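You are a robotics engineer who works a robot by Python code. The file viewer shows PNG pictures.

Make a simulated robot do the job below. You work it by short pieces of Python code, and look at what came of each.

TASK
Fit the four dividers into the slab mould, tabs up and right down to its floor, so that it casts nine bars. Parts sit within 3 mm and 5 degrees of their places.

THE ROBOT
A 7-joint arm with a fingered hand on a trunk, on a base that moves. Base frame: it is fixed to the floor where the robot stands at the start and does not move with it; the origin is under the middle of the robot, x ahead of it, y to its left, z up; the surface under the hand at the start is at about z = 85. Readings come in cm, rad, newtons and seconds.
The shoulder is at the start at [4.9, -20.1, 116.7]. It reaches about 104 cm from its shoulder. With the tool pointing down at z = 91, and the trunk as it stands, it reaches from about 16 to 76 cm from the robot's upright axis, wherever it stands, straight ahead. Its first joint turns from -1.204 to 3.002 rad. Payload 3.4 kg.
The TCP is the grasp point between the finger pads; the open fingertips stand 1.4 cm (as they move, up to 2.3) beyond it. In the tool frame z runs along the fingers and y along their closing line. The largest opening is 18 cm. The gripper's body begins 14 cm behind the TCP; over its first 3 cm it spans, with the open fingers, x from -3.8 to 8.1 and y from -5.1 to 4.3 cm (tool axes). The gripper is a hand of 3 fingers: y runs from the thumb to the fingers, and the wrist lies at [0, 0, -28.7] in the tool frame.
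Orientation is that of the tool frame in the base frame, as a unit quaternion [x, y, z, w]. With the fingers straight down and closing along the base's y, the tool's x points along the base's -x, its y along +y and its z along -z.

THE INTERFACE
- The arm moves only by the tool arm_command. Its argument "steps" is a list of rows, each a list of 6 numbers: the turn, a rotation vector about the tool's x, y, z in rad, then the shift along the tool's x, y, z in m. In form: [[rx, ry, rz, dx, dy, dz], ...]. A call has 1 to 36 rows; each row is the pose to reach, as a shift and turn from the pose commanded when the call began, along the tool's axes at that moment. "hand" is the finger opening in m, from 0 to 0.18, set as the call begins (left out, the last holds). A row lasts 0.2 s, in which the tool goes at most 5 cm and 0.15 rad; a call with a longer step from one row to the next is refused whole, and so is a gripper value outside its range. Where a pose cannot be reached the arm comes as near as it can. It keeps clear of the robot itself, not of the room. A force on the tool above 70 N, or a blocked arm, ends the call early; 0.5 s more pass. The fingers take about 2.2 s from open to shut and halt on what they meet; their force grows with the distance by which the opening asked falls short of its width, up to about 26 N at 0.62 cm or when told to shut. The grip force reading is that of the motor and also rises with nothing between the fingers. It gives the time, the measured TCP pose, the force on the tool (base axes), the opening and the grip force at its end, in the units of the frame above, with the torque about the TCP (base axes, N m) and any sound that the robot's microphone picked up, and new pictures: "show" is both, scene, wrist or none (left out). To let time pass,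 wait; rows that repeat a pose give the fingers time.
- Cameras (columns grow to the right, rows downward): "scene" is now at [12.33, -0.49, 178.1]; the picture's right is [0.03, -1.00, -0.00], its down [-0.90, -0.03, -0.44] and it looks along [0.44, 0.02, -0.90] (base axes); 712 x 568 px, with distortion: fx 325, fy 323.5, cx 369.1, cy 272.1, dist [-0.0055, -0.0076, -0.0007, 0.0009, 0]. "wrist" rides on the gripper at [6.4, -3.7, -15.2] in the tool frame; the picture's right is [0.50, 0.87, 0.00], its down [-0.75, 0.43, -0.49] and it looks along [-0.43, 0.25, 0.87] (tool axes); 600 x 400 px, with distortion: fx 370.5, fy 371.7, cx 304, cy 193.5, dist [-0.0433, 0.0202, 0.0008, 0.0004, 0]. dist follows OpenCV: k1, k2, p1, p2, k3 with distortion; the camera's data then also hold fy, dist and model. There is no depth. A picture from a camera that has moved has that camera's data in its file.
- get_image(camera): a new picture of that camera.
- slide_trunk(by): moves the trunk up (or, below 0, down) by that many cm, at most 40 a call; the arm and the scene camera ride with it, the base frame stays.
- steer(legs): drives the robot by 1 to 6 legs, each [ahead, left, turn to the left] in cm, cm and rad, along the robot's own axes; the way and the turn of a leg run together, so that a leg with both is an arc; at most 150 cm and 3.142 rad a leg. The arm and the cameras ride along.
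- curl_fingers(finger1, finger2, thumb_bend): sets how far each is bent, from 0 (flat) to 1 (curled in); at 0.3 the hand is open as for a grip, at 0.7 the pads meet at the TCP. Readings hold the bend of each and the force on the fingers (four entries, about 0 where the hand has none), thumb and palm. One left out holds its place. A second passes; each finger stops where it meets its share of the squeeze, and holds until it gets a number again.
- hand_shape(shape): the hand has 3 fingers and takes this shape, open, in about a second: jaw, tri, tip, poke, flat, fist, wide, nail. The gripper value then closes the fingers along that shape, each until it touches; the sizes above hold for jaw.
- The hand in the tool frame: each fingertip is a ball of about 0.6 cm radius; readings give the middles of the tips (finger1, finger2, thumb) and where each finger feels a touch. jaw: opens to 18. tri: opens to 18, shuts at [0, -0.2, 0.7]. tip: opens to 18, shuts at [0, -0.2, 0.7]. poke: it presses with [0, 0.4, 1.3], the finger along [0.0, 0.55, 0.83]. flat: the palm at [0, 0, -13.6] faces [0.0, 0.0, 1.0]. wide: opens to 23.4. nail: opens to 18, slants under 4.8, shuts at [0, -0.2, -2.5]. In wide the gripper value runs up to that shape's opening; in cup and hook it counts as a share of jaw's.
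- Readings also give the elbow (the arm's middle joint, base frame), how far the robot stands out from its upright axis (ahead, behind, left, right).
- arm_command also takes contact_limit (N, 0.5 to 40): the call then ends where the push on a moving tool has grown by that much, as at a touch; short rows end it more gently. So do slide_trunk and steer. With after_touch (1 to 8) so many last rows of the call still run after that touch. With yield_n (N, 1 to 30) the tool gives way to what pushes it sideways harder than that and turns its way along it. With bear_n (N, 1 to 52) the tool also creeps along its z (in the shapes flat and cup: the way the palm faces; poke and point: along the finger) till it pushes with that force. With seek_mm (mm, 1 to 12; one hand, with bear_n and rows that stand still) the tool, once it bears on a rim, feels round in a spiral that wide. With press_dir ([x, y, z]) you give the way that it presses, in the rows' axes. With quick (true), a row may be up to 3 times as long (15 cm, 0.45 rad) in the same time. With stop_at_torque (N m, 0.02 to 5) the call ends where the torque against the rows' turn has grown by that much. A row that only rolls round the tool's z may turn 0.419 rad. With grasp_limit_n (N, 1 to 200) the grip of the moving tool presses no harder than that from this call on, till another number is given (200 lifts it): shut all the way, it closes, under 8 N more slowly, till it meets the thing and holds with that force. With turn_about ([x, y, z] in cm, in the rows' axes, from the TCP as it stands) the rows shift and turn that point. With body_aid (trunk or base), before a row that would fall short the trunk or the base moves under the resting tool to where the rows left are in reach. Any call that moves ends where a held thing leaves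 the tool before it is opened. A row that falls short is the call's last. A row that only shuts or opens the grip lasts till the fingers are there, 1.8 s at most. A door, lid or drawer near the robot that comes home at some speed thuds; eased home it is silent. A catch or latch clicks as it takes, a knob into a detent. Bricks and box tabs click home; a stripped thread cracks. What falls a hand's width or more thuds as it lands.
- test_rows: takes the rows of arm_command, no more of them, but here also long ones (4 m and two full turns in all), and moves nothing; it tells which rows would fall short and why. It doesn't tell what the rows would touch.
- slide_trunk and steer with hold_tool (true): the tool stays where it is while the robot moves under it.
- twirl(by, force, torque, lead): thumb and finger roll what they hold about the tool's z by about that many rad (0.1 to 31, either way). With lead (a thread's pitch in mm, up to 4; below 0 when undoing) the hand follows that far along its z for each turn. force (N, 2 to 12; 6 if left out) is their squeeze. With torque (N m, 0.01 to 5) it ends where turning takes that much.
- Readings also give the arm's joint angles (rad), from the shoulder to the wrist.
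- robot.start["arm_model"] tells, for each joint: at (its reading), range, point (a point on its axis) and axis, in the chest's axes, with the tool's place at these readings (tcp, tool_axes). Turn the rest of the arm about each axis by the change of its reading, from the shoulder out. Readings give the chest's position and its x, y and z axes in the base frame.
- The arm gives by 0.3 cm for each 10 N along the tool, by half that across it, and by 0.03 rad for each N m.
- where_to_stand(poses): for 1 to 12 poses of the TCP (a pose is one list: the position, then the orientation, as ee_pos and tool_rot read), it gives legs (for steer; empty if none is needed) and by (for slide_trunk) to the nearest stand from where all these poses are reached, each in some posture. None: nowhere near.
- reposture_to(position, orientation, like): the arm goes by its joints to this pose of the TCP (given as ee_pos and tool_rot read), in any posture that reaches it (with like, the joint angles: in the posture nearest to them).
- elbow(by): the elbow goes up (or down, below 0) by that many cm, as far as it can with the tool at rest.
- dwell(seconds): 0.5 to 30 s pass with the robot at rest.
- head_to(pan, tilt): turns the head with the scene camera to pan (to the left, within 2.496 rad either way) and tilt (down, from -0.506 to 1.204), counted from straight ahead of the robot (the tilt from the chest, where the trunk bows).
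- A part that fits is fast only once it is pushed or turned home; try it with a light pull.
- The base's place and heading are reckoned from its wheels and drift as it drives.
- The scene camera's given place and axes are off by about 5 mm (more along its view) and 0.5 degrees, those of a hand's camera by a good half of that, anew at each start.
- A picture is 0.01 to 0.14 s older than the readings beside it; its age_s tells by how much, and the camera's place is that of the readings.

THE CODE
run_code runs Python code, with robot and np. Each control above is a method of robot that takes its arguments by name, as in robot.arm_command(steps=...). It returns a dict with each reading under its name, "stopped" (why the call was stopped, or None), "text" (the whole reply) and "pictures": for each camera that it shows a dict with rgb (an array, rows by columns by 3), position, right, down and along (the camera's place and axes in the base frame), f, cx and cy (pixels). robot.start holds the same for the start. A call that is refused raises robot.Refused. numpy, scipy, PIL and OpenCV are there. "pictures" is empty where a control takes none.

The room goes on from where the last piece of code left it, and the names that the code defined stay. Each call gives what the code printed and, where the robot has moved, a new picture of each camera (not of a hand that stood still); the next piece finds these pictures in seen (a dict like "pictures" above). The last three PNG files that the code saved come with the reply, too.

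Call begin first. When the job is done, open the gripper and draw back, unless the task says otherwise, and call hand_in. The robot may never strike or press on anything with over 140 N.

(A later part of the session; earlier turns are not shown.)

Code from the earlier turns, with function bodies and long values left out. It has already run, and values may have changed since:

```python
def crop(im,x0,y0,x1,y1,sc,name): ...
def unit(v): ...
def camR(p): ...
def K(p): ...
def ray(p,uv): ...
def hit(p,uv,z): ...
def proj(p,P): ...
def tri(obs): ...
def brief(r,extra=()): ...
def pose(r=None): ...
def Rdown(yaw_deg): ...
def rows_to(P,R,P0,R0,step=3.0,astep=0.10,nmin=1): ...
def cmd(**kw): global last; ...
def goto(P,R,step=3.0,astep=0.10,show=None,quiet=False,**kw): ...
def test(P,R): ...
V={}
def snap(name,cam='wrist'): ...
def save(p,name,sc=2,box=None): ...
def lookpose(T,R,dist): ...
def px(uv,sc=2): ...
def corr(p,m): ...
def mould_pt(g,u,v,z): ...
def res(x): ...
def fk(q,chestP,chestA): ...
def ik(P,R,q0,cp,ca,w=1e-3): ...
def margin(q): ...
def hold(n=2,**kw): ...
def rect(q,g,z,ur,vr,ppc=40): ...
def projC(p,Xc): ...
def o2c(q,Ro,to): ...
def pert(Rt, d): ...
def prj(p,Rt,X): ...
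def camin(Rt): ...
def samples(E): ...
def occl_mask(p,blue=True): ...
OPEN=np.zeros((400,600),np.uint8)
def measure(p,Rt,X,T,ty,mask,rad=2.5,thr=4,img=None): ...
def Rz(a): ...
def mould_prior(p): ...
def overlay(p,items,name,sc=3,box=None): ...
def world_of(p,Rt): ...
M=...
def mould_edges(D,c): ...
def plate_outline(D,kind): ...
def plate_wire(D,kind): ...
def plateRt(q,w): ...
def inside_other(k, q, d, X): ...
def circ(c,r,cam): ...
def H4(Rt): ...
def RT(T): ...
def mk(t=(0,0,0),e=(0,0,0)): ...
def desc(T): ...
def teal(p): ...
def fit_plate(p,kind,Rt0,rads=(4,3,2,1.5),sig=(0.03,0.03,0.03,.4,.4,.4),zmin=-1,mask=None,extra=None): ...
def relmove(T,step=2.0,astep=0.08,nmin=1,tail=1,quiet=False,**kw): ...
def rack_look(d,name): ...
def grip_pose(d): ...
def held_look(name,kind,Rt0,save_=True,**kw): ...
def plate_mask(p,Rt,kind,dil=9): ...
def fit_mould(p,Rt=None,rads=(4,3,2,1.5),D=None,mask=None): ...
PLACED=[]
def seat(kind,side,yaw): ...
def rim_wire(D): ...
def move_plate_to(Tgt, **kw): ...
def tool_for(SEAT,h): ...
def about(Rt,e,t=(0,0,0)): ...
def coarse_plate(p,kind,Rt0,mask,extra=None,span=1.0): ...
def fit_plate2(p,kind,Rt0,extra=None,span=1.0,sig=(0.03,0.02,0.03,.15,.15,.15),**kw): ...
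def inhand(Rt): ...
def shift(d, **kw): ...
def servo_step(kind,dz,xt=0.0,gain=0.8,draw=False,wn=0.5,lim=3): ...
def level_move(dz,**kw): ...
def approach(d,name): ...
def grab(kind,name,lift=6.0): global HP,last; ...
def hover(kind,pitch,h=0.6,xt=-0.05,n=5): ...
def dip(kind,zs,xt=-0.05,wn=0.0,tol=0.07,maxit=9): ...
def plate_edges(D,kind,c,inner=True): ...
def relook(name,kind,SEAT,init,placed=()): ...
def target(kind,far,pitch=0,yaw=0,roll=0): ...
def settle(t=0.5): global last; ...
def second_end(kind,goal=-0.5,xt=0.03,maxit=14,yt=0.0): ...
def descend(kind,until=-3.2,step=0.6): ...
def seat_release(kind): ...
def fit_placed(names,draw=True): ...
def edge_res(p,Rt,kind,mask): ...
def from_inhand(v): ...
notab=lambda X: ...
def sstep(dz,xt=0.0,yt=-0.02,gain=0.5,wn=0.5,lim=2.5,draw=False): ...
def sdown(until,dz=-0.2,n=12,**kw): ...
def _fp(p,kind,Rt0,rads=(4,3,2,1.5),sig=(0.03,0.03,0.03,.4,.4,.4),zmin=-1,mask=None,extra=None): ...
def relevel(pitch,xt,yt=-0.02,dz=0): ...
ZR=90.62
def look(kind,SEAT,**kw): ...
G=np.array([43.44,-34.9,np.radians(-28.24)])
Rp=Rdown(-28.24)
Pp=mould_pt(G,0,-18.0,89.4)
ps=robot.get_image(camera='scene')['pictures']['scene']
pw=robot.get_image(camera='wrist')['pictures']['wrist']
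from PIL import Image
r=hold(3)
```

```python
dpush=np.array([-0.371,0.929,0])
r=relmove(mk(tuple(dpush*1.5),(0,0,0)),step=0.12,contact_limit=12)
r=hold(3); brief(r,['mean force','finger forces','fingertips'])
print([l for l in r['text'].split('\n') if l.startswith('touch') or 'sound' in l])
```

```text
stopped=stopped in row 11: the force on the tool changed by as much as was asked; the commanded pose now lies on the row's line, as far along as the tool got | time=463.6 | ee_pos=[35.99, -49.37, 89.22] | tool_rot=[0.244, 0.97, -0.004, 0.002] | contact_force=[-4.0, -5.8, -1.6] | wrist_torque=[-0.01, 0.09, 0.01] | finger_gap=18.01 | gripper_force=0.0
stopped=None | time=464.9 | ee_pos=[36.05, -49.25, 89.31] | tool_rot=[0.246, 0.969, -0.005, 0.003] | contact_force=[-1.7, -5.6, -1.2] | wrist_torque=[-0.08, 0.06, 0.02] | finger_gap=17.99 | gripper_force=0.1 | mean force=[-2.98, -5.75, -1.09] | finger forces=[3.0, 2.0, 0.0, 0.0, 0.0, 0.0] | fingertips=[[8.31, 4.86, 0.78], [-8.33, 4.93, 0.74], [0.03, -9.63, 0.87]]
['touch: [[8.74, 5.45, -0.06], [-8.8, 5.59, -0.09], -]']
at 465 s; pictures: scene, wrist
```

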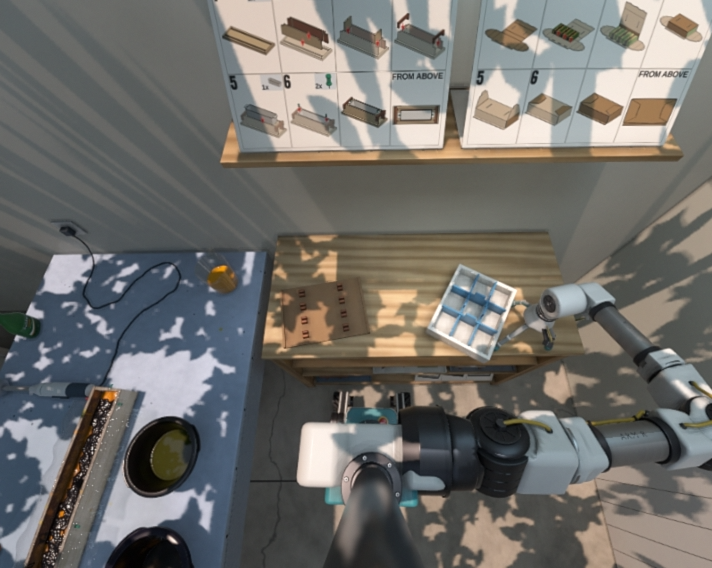

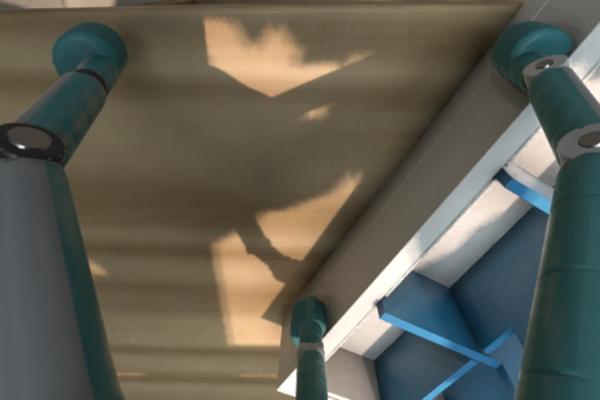

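```python
import cv2
a=ps['rgb'];b=seen['scene']['rgb']
def shift(a,b,box):
    x0,y0,x1,y1=box
    A=cv2.cvtColor(a,cv2.COLOR_RGB2GRAY).astype(np.float32);B=cv2.cvtColor(b,cv2.COLOR_RGB2GRAY).astype(np.float32)
    W=np.eye(2,3,dtype=np.float32);W[0,2]=x0;W[1,2]=y0
    cc,W=cv2.findTransformECC(A[y0:y1,x0:x1],B,W,cv2.MOTION_EUCLIDEAN,(3,200,1e-6),None,3)
    c=np.array([(x1-x0)/2,(y1-y0)/2,1])
    return round(cc,3),W@c-[x0+c[0],y0+c[1]],np.degrees(np.arctan2(W[1,0],W[0,0]))
print('mould',shift(a,b,(445,285,495,335)))
print('rack',shift(a,b,(275,275,375,350)))
print('posters',shift(a,b,(240,20,640,140)))
print(ps['position'],seen['scene']['position'])
print(r['robot x, y, heading'],r['chest position'],r['chest axes'])
im=np.hstack([a[250:375,410:580],b[250:375,410:580]])
Image.fromarray(im).resize((1700,625),Image.LANCZOS).save('cmp.png')
```

```text
mould (0.994, array([-0.777, -0.392]), np.float32(-0.0975566))
rack (0.998, array([-0.328,  0.057]), np.float32(0.012264264))
posters (0.999, array([-1.187, -0.075]), np.float32(-0.09456942))
[  4.03  -1.06 196.03] [  4.04  -1.35 196.03]
[0.25, -0.09, -0.002] [0.25, -1.0, 134.75] [[1.0, 0.0001, -0.0055], [0.0, 1.0, 0.008], [0.0055, -0.008, 1.0]]
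at 465 s; pictures: cmp.png
```

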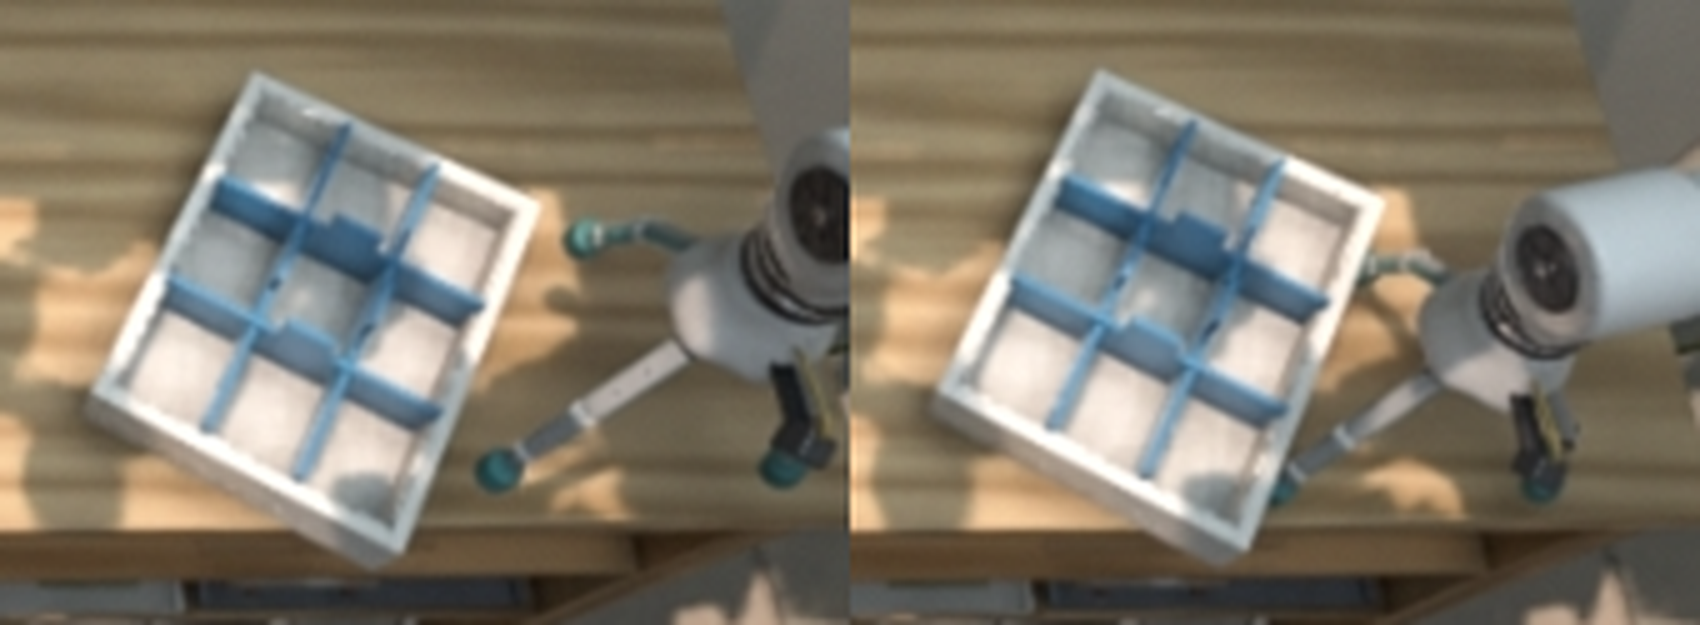

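```python
r=relmove(mk(tuple(dpush*2.0),(0,0,0)),step=0.12,contact_limit=13)
r=hold(3); brief(r,['mean force','finger forces','fingertips'])
print([l for l in r['text'].split('\n') if l.startswith('touch') or 'sound' in l])
b=robot.get_image(camera='scene')['pictures']['scene']['rgb']
try:
    print('mould',shift(a,b,(445,285,495,335)))
except Exception as e: print(e)
print('rack',shift(a,b,(275,275,375,350)))
im=np.hstack([a[250:375,410:580],b[250:375,410:580]])
Image.fromarray(im).resize((1700,625),Image.LANCZOS).save('cmp.png')
```

```text
stopped=None | time=469.0 | ee_pos=[37.21, -48.22, 89.14] | tool_rot=[0.241, 0.971, -0.004, 0.001] | contact_force=[-7.4, -8.9, 1.6] | wrist_torque=[0.09, -0.02, 0.29] | finger_gap=17.92 | gripper_force=0.0
stopped=None | time=469.8 | ee_pos=[37.19, -48.24, 89.16] | tool_rot=[0.241, 0.971, -0.003, 0.0] | contact_force=[-9.0, -8.8, 1.8] | wrist_torque=[0.1, 0.04, 0.31] | finger_gap=18.0 | gripper_force=0.1 | mean force=[-7.35, -8.94, 1.85] | finger forces=[6.5, 5.1, 0.0, 0.0, 0.1, 0.0] | fingertips=[[8.36, 4.73, 0.79], [-8.35, 4.82, 0.72], [0.03, -9.63, 0.87]]
['touch: [[8.77, 5.37, 0.08], [-8.8, 5.43, 0.0], -]']
mould (0.94, array([-4.11 , -2.489]), np.float32(-0.1669262))
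rack (0.997, array([-0.435, -0.111]), np.float32(-0.011457427))
at 470 s; pictures: scene, wrist, cmp.png
```

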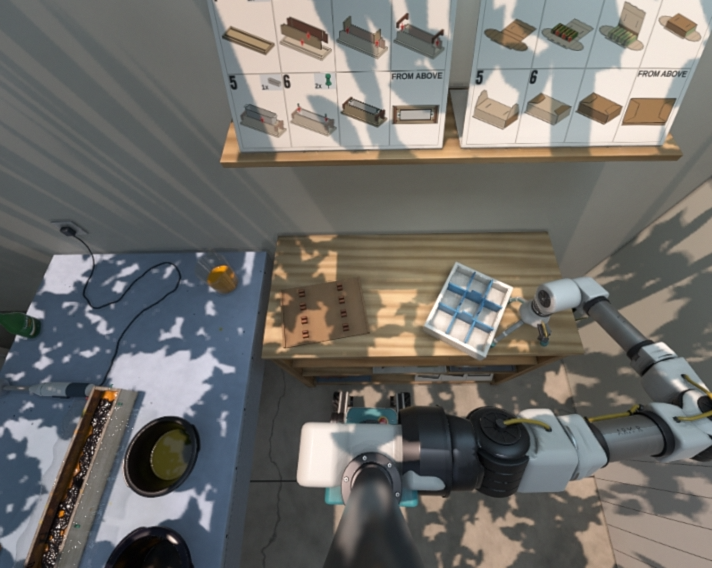

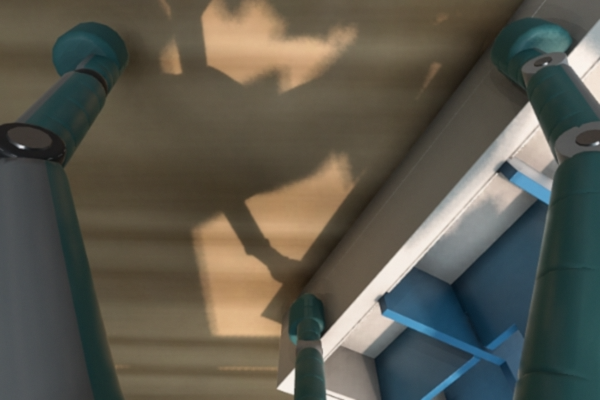

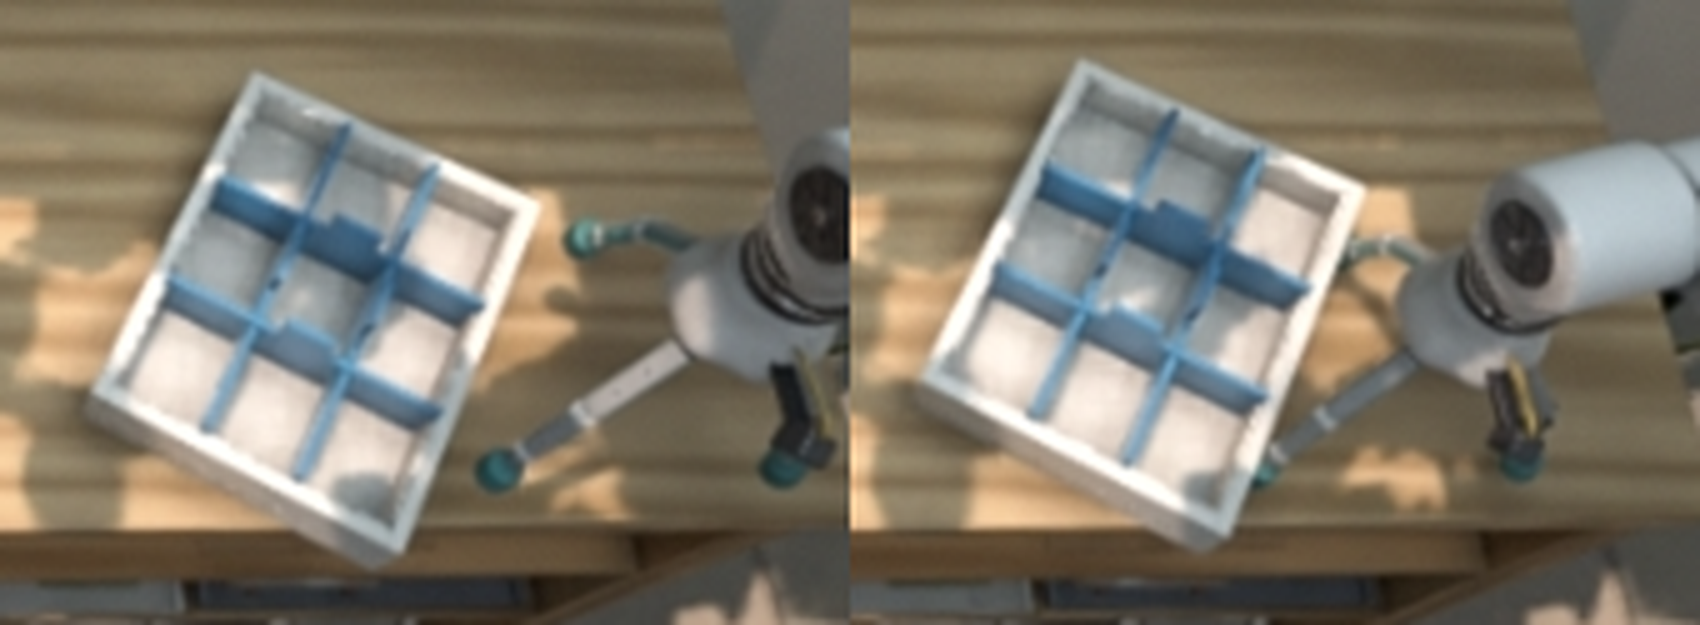

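```python
r=relmove(mk(tuple(np.array([-0.36,0.933,-0.04])*2.2),(0,0,0)),step=0.12,contact_limit=9)
r=hold(3); brief(r,['mean force','finger forces','fingertips'])
r=relmove(mk((0,-2.5,0),(0,0,0)),step=0.4)
r=hold(2); brief(r,['mean force','finger forces'])
b=robot.get_image(camera='scene')['pictures']['scene']['rgb']
im=np.hstack([a[240:375,400:580],b[240:375,400:580]])
Image.fromarray(im).resize((1800,675),Image.LANCZOS).save('cmp.png')
```

```text
stopped=None | time=474.3 | ee_pos=[38.81, -46.87, 89.38] | tool_rot=[0.24, 0.971, -0.004, 0.002] | contact_force=[-6.9, -6.7, -1.3] | wrist_torque=[-0.07, -0.03, 0.29] | finger_gap=18.0 | gripper_force=0.0
stopped=None | time=475.2 | ee_pos=[38.94, -46.83, 89.52] | tool_rot=[0.24, 0.971, -0.004, 0.003] | contact_force=[-5.7, -6.6, 1.0] | wrist_torque=[0.04, 0.02, 0.34] | finger_gap=17.93 | gripper_force=0.0 | mean force=[-6.67, -7.34, -0.24] | finger forces=[6.2, 3.5, 0.0, 0.0, 0.0, 0.1] | fingertips=[[8.3, 4.78, 0.65], [-8.41, 4.82, 0.78], [0.03, -9.63, 0.87]]
stopped=None | time=477.1 | ee_pos=[38.01, -48.61, 89.41] | tool_rot=[0.244, 0.97, -0.003, 0.003] | contact_force=[-1.2, -0.3, -1.3] | wrist_torque=[-0.01, 0.01, -0.01] | finger_gap=17.99 | gripper_force=0.0
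stopped=None | time=477.5 | ee_pos=[38.01, -48.64, 89.41] | tool_rot=[0.244, 0.97, -0.003, 0.003] | contact_force=[-0.2, -0.4, 0.3] | wrist_torque=[-0.02, 0.0, -0.02] | finger_gap=17.99 | gripper_force=0.0 | mean force=[-0.05, -0.06, -0.48] | finger forces=[0.0, 0.0, 0.0, 0.0, 0.0, 0.1]
at 478 s; pictures: scene, wrist, cmp.png
```

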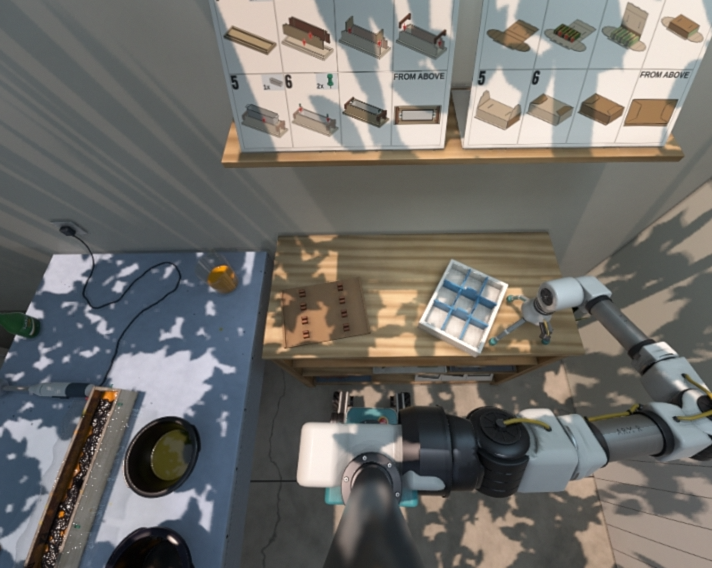

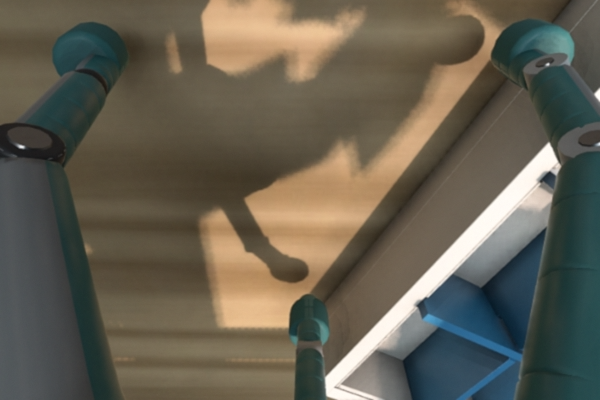

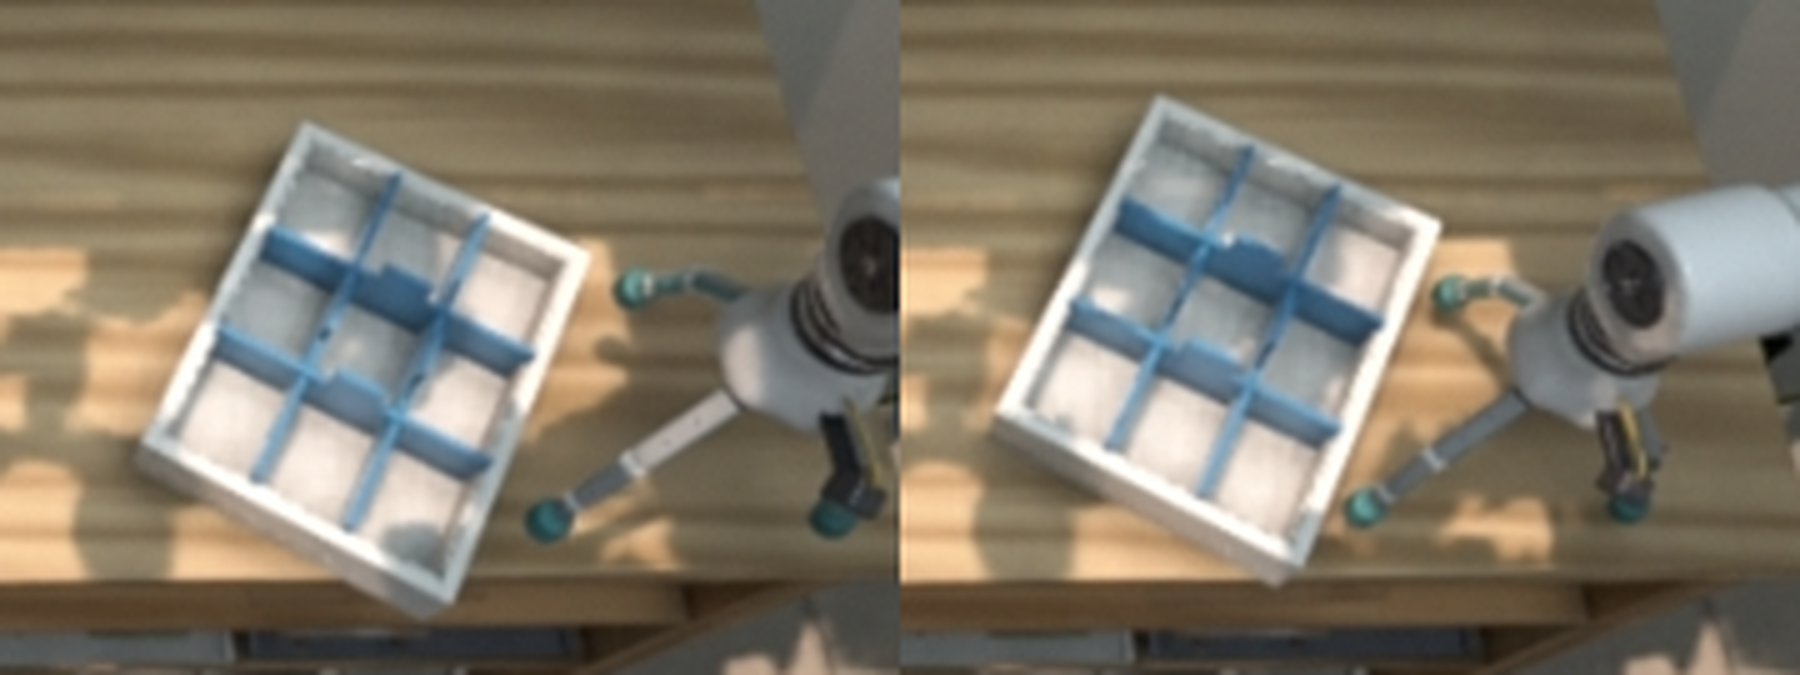

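```python
P,R=pose()
goto(P+[0,0,11],Rp,step=1.5)
for k in list(V)[-8:]:
    e=V[k].get('ee')
    if e is not None: print(k,e[0],e[1].as_euler('xyz',degrees=True),np.degrees(np.arctan2(-e[1].as_matrix()[1,0],-e[1].as_matrix()[0,0])))
```

```text
stopped=None | time=479.6 | ee_pos=[38.03, -48.34, 100.45] | tool_rot=[0.245, 0.97, 0.001, 0.002] | contact_force=[-0.3, 0.6, -1.2] | wrist_torque=[-0.03, 0.03, -0.02] | finger_gap=17.99 | gripper_force=0.1
k195 [ 47.39 -37.31  94.06] [179.093   0.264  60.511] -119.48921444365857
k196 [ 47.4  -37.11  93.7 ] [179.093   0.264  60.511] -119.48921444365857
k197 [ 47.38 -37.19  93.44] [179.464   0.445  60.511] -119.48920861500072
f0 [ 49.18 -29.96 100.91] [179.742  -0.323   9.871] -170.12930123765284
f1 [ 50.58 -37.49 100.87] [-179.896    0.048  -49.902] 130.09774054461374
f2 [ 46.16 -41.89 100.85] [-179.971   -0.323 -100.14 ] 79.86042832554304
f3 [ 40.13 -41.74 100.79] [ 179.966   -0.109 -145.087] 34.913149055857474
f4 [ 36.72 -38.11 100.85] [179.766   0.105 175.299] -4.700533435100756
at 480 s; pictures: scene, wrist
```

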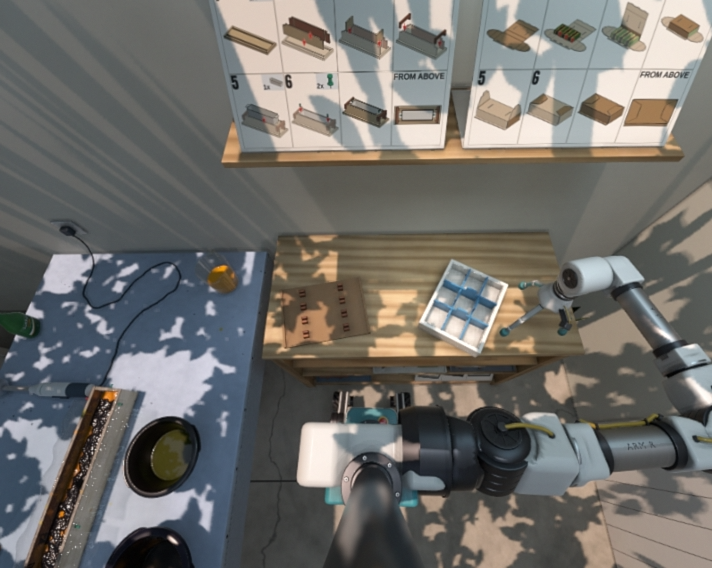

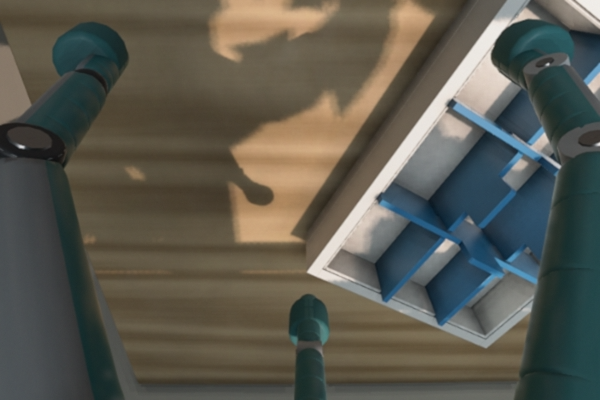

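```python
G_old=G.copy()
G=np.array([43.44+2.9,-34.9+2.4,np.radians(-28.5)])
names=[]
for i,(k,yaw) in enumerate((('f4',-4.7),('f3',35),('f2',80))):
    Pk=V[k]['ee'][0]+[2.9,2.4,0]
    r=goto(Pk,Rdown(yaw),step=2.5,astep=0.10)
    if r['stopped']: break
    hold(3)
    p=snap(f'z{i}');p['fmask']=OPEN;names.append(f'z{i}')
    Image.fromarray(p['rgb']).resize((1200,800),Image.LANCZOS).save(f'z{i}.png')
for k in names:
    p=V[k];pm=OPEN.copy()
    for k2,T2 in PLACED: pm|=plate_mask(p,RT(H4(mould_prior(p))@T2),k2,13)
    Rt,inf=fit_mould(p,rads=(8,6,4,3,2,1.5),mask=pm>0);print(k,inf['n'],inf['rms'],*world_of(p,Rt))
```

```text
stopped=None | time=481.4 | ee_pos=[39.6, -35.91, 100.74] | tool_rot=[0.04, 0.999, -0.001, -0.002] | contact_force=[-0.3, 0.3, 0.1] | wrist_torque=[-0.05, -0.01, 0.03] | finger_gap=17.99 | gripper_force=0.0
stopped=None | time=484.1 | ee_pos=[43.01, -39.35, 100.95] | tool_rot=[-0.302, 0.953, 0.0, 0.002] | contact_force=[0.5, -1.0, -0.5] | wrist_torque=[-0.06, -0.03, -0.01] | finger_gap=17.99 | gripper_force=0.0
stopped=None | time=486.9 | ee_pos=[49.11, -39.63, 100.71] | tool_rot=[-0.641, 0.768, 0.002, -0.001] | contact_force=[0.5, 0.0, -0.2] | wrist_torque=[0.02, -0.01, 0.02] | finger_gap=17.99 | gripper_force=0.0
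z0 323 0.28 [ 46.58  -32.371  90.197] [-27.668   2.758   0.054]
z1 283 0.47 [ 46.603 -32.05   89.596] [-27.085   3.745   0.89 ]
z2 252 0.15 [ 45.664 -31.878  90.116] [-27.65    0.084  -3.637]
at 488 s; pictures: scene, wrist, z0.png, z1.png, z2.png
```

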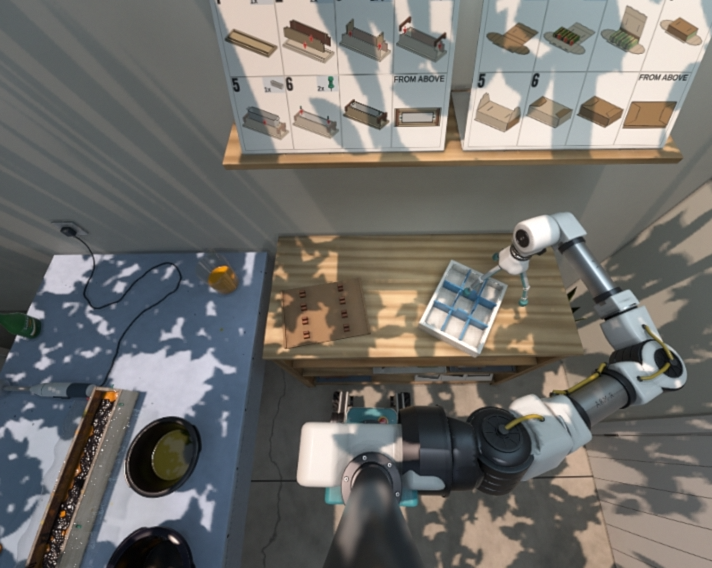

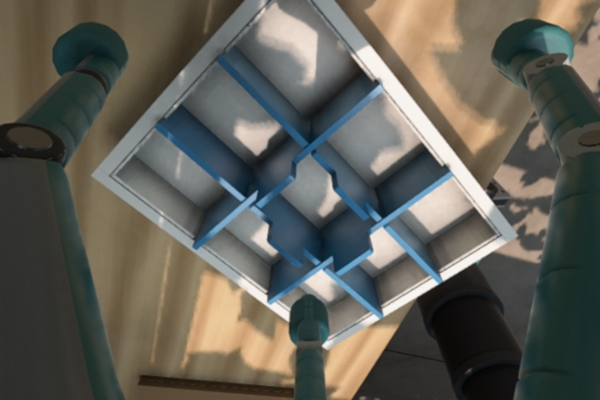

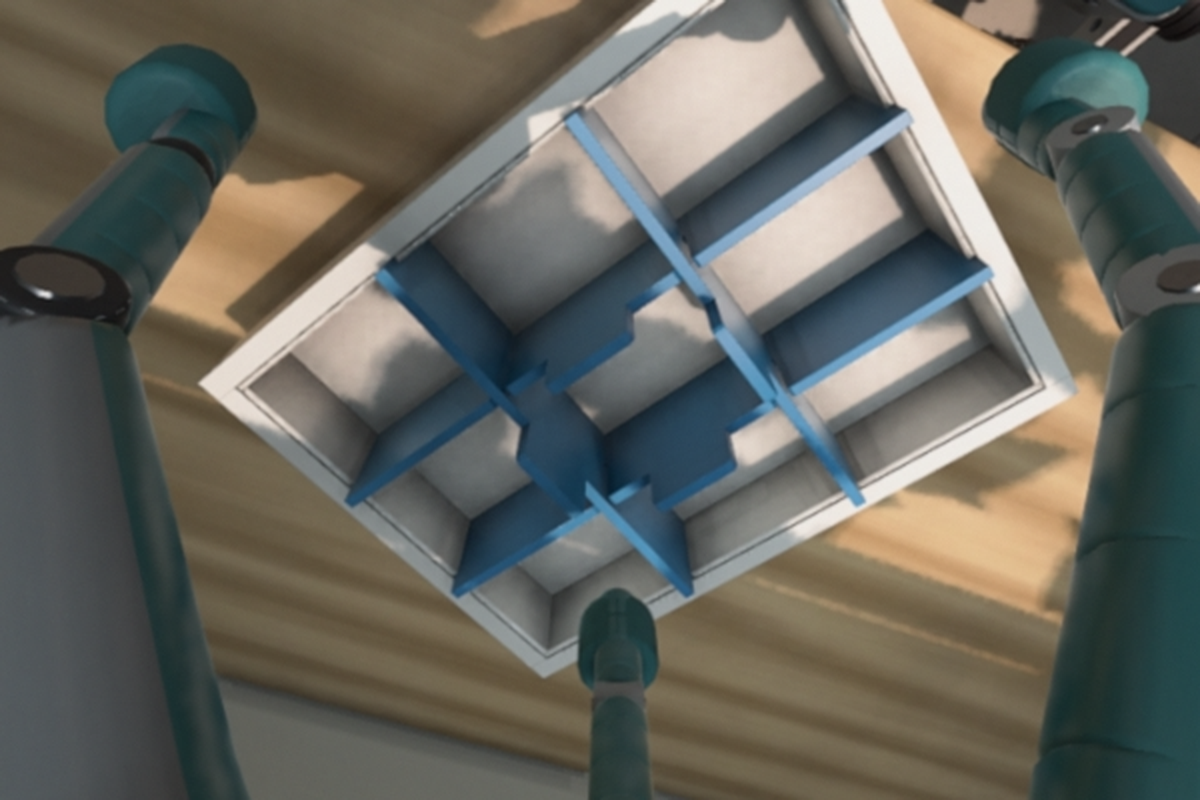

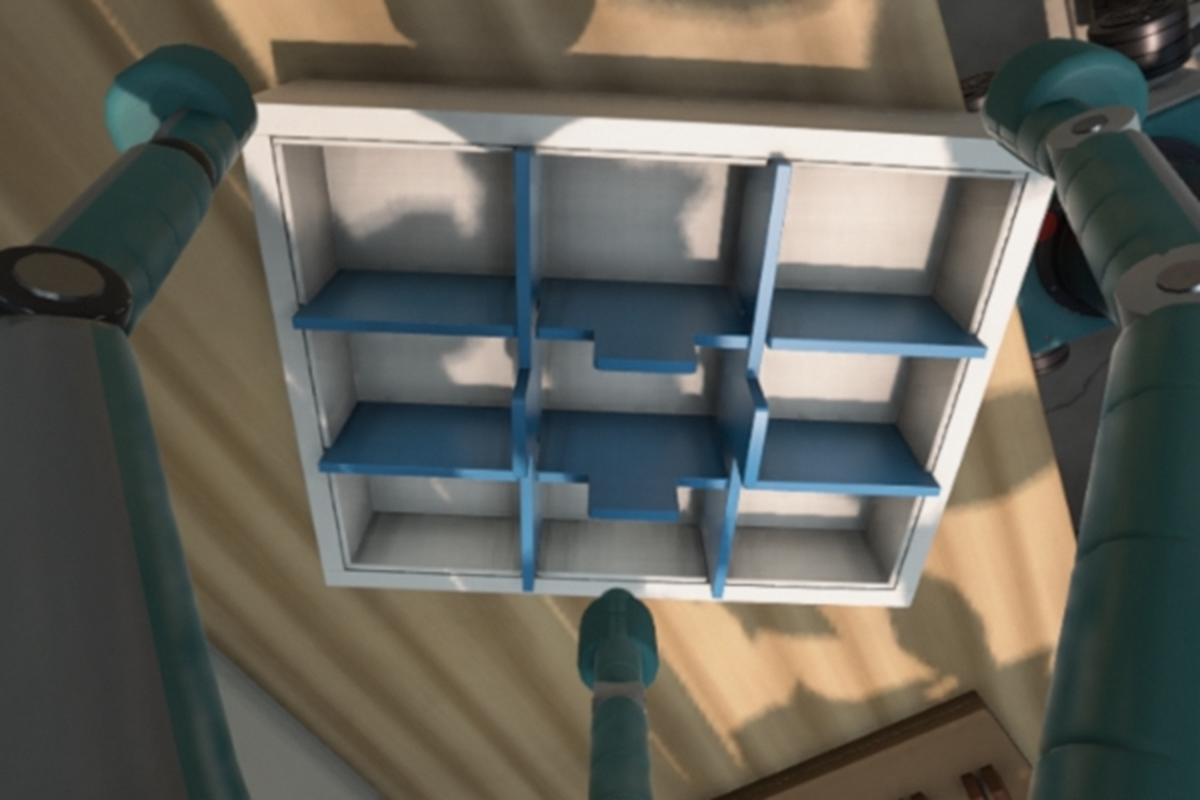

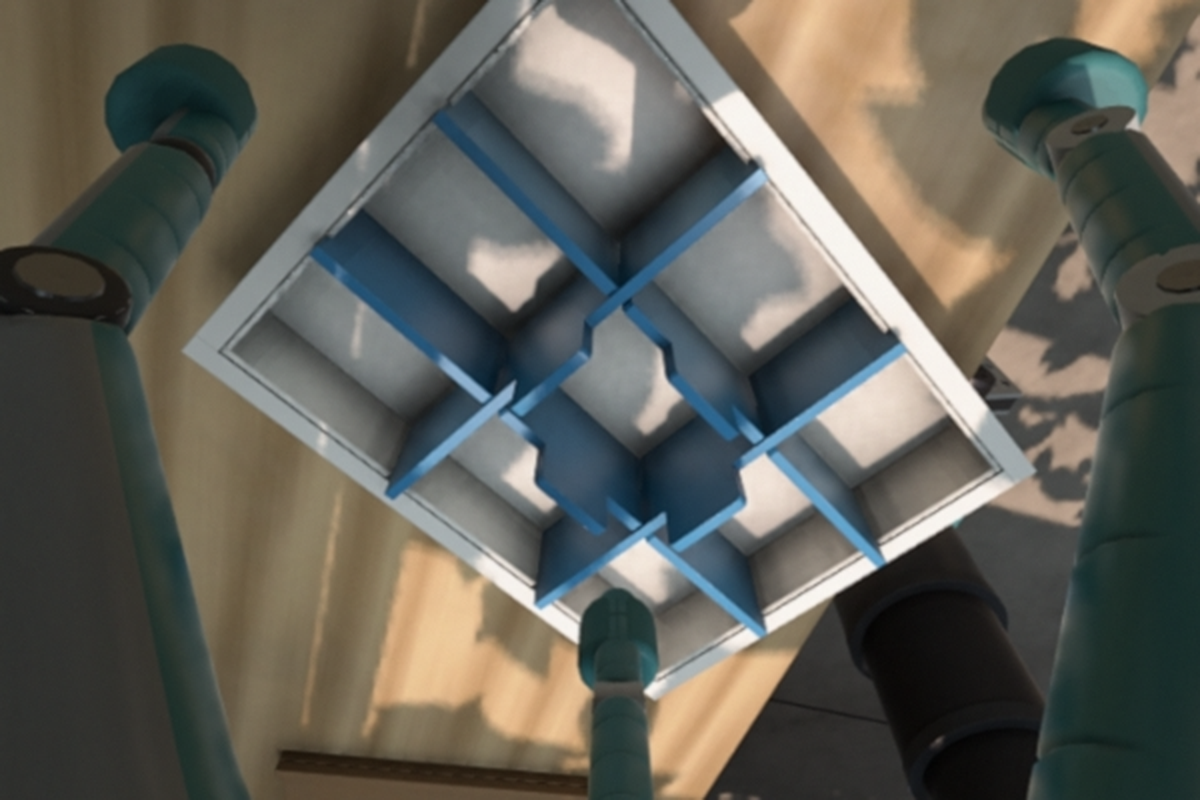

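```python
C={'z0':[(199,384),(543,678),(1076,391)],'z1':[(328,584),(909,606)],'z2':[(183,350),(1034,473)]}
for k,cs in C.items():
    q=corr(V[k],M)
    for c in cs:
        uv=(np.array(c)+.5)/2-.5
        try: print(k,c,hit(q,uv,ZR))
        except Exception as e: print(k,c,hit(q,uv[0],uv[1],ZR))
print([mould_pt(G,su*14,sv*10.83,ZR)[:2] for su in(1,-1) for sv in(1,-1)])
```

```text
z0 (199, 384) [ 53.147 -48.023  90.62 ]
z0 (543, 678) [ 63.24  -28.809  90.62 ]
z0 (1076, 391) [ 38.364 -15.899  90.62 ]
z1 (328, 584) [ 62.956 -28.758  90.62 ]
z1 (909, 606) [ 38.37 -15.79  90.62]
z2 (183, 350) [ 62.973 -28.783  90.62 ]
z2 (1034, 473) [ 28.3   -34.848  90.62 ]
[array([ 63.811, -29.663]), array([ 53.476, -48.698]), array([ 39.204, -16.302]), array([ 28.869, -35.337])]
at 488 s; pictures: none, as the robot has not moved
```

```python
G=np.array([45.7,-31.87,np.radians(-27.65)])
FRs,pl=fit_placed(names)
print('from start',np.hypot(*(G[:2]-[48.66,-29.67])),'from shifted place',np.hypot(*(G[:2]-G_old[:2])))
```

```text
z0 0.14 [ 45.671 -31.931  90.722] [-27.749  -0.03   -0.034]
z1 0.15 [ 45.707 -31.798  90.555] [-27.697   0.018   0.088]
z2 0.15 [ 45.633 -31.84   90.598] [-27.615  -0.065   0.001]
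L [ 0.   -3.26] top ends off (seat frame) [ 0.054  0.065 -0.053] [ 0.054  0.088 -0.002] rpy [ 0.019  0.112 -0.051] rms 0.24 top mid in mould [-0.054 -3.337  1.005]
L [0.   3.26] top ends off (seat frame) [ 0.049  0.064 -0.06 ] [ 0.049  0.097 -0.027] rpy [-0.008  0.074 -0.073] rms 0.15 top mid in mould [-0.049  3.18   0.989]
S [-4.315  0.   ] top ends off (seat frame) [-0.074  0.069 -0.077] [-0.074 -0.053 -0.058] rpy [-0.059  0.054  0.362] rms 0.23 top mid in mould [-4.323 -0.074  0.965]
S [4.315 0.   ] top ends off (seat frame) [ 0.039  0.024 -0.059] [ 0.039 -0.02  -0.061] rpy [ 0.061 -0.007  0.132] rms 0.17 top mid in mould [ 4.317 -0.039  0.973]
from start 3.688034706995036 from shifted place 3.780013227490085
at 488 s; pictures: none, as the robot has not moved
```

```python
r=goto(np.array([41,-48,102.5]),Rdown(45),step=2.5,astep=0.10)
if not r['stopped']:
    r=goto(np.array([31,-57,110]),Rdown(15),step=2.5,astep=0.10)
r=robot.dwell(seconds=2);brief(r)
b=robot.get_image(camera='scene')['pictures']['scene']['rgb']
Image.fromarray(b[215:385,255:600]).resize((1380,680),Image.LANCZOS).save('final.png')
```

```text
stopped=None | time=489.6 | ee_pos=[40.98, -48.13, 102.73] | tool_rot=[-0.382, 0.924, -0.002, 0.002] | contact_force=[-0.7, 0.4, -0.1] | wrist_torque=[0.0, 0.0, 0.0] | finger_gap=17.99 | gripper_force=0.1
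stopped=None | time=491.7 | ee_pos=[30.97, -56.94, 109.87] | tool_rot=[-0.132, 0.991, 0.002, -0.001] | contact_force=[0.0, 0.5, -0.5] | wrist_torque=[-0.02, 0.01, -0.02] | finger_gap=17.99 | gripper_force=0.1
stopped=None | time=493.7 | ee_pos=[30.94, -56.93, 109.89] | tool_rot=[-0.131, 0.991, 0.001, 0.0] | contact_force=[0.0, 0.5, -0.3] | wrist_torque=[-0.04, -0.02, -0.01] | finger_gap=17.99 | gripper_force=0.0
at 494 s; pictures: scene, wrist, final.png
```

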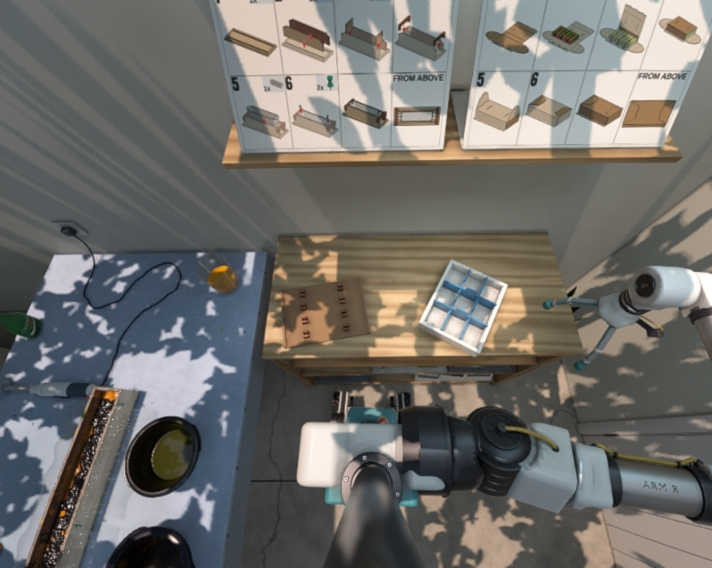

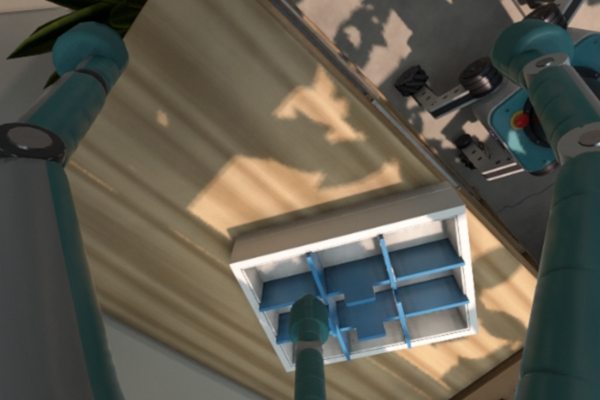

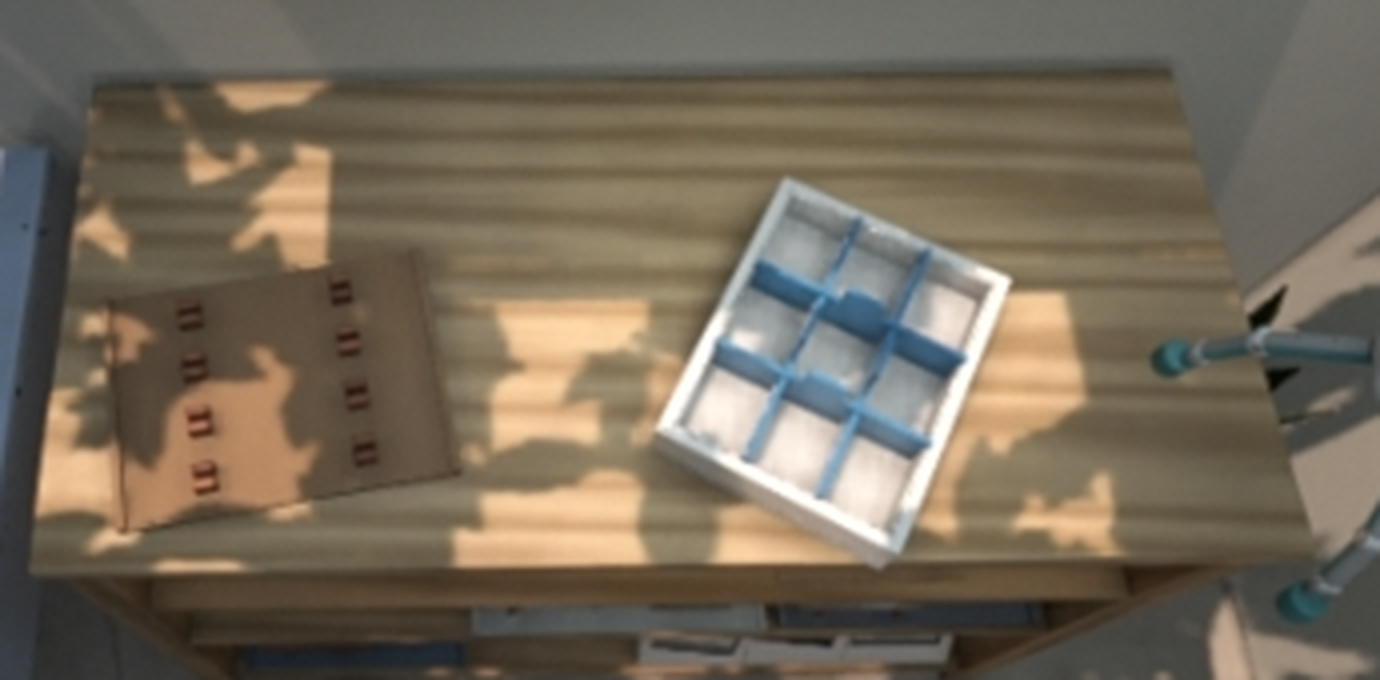

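Request:
hand_in()

```text
Handed in.
```

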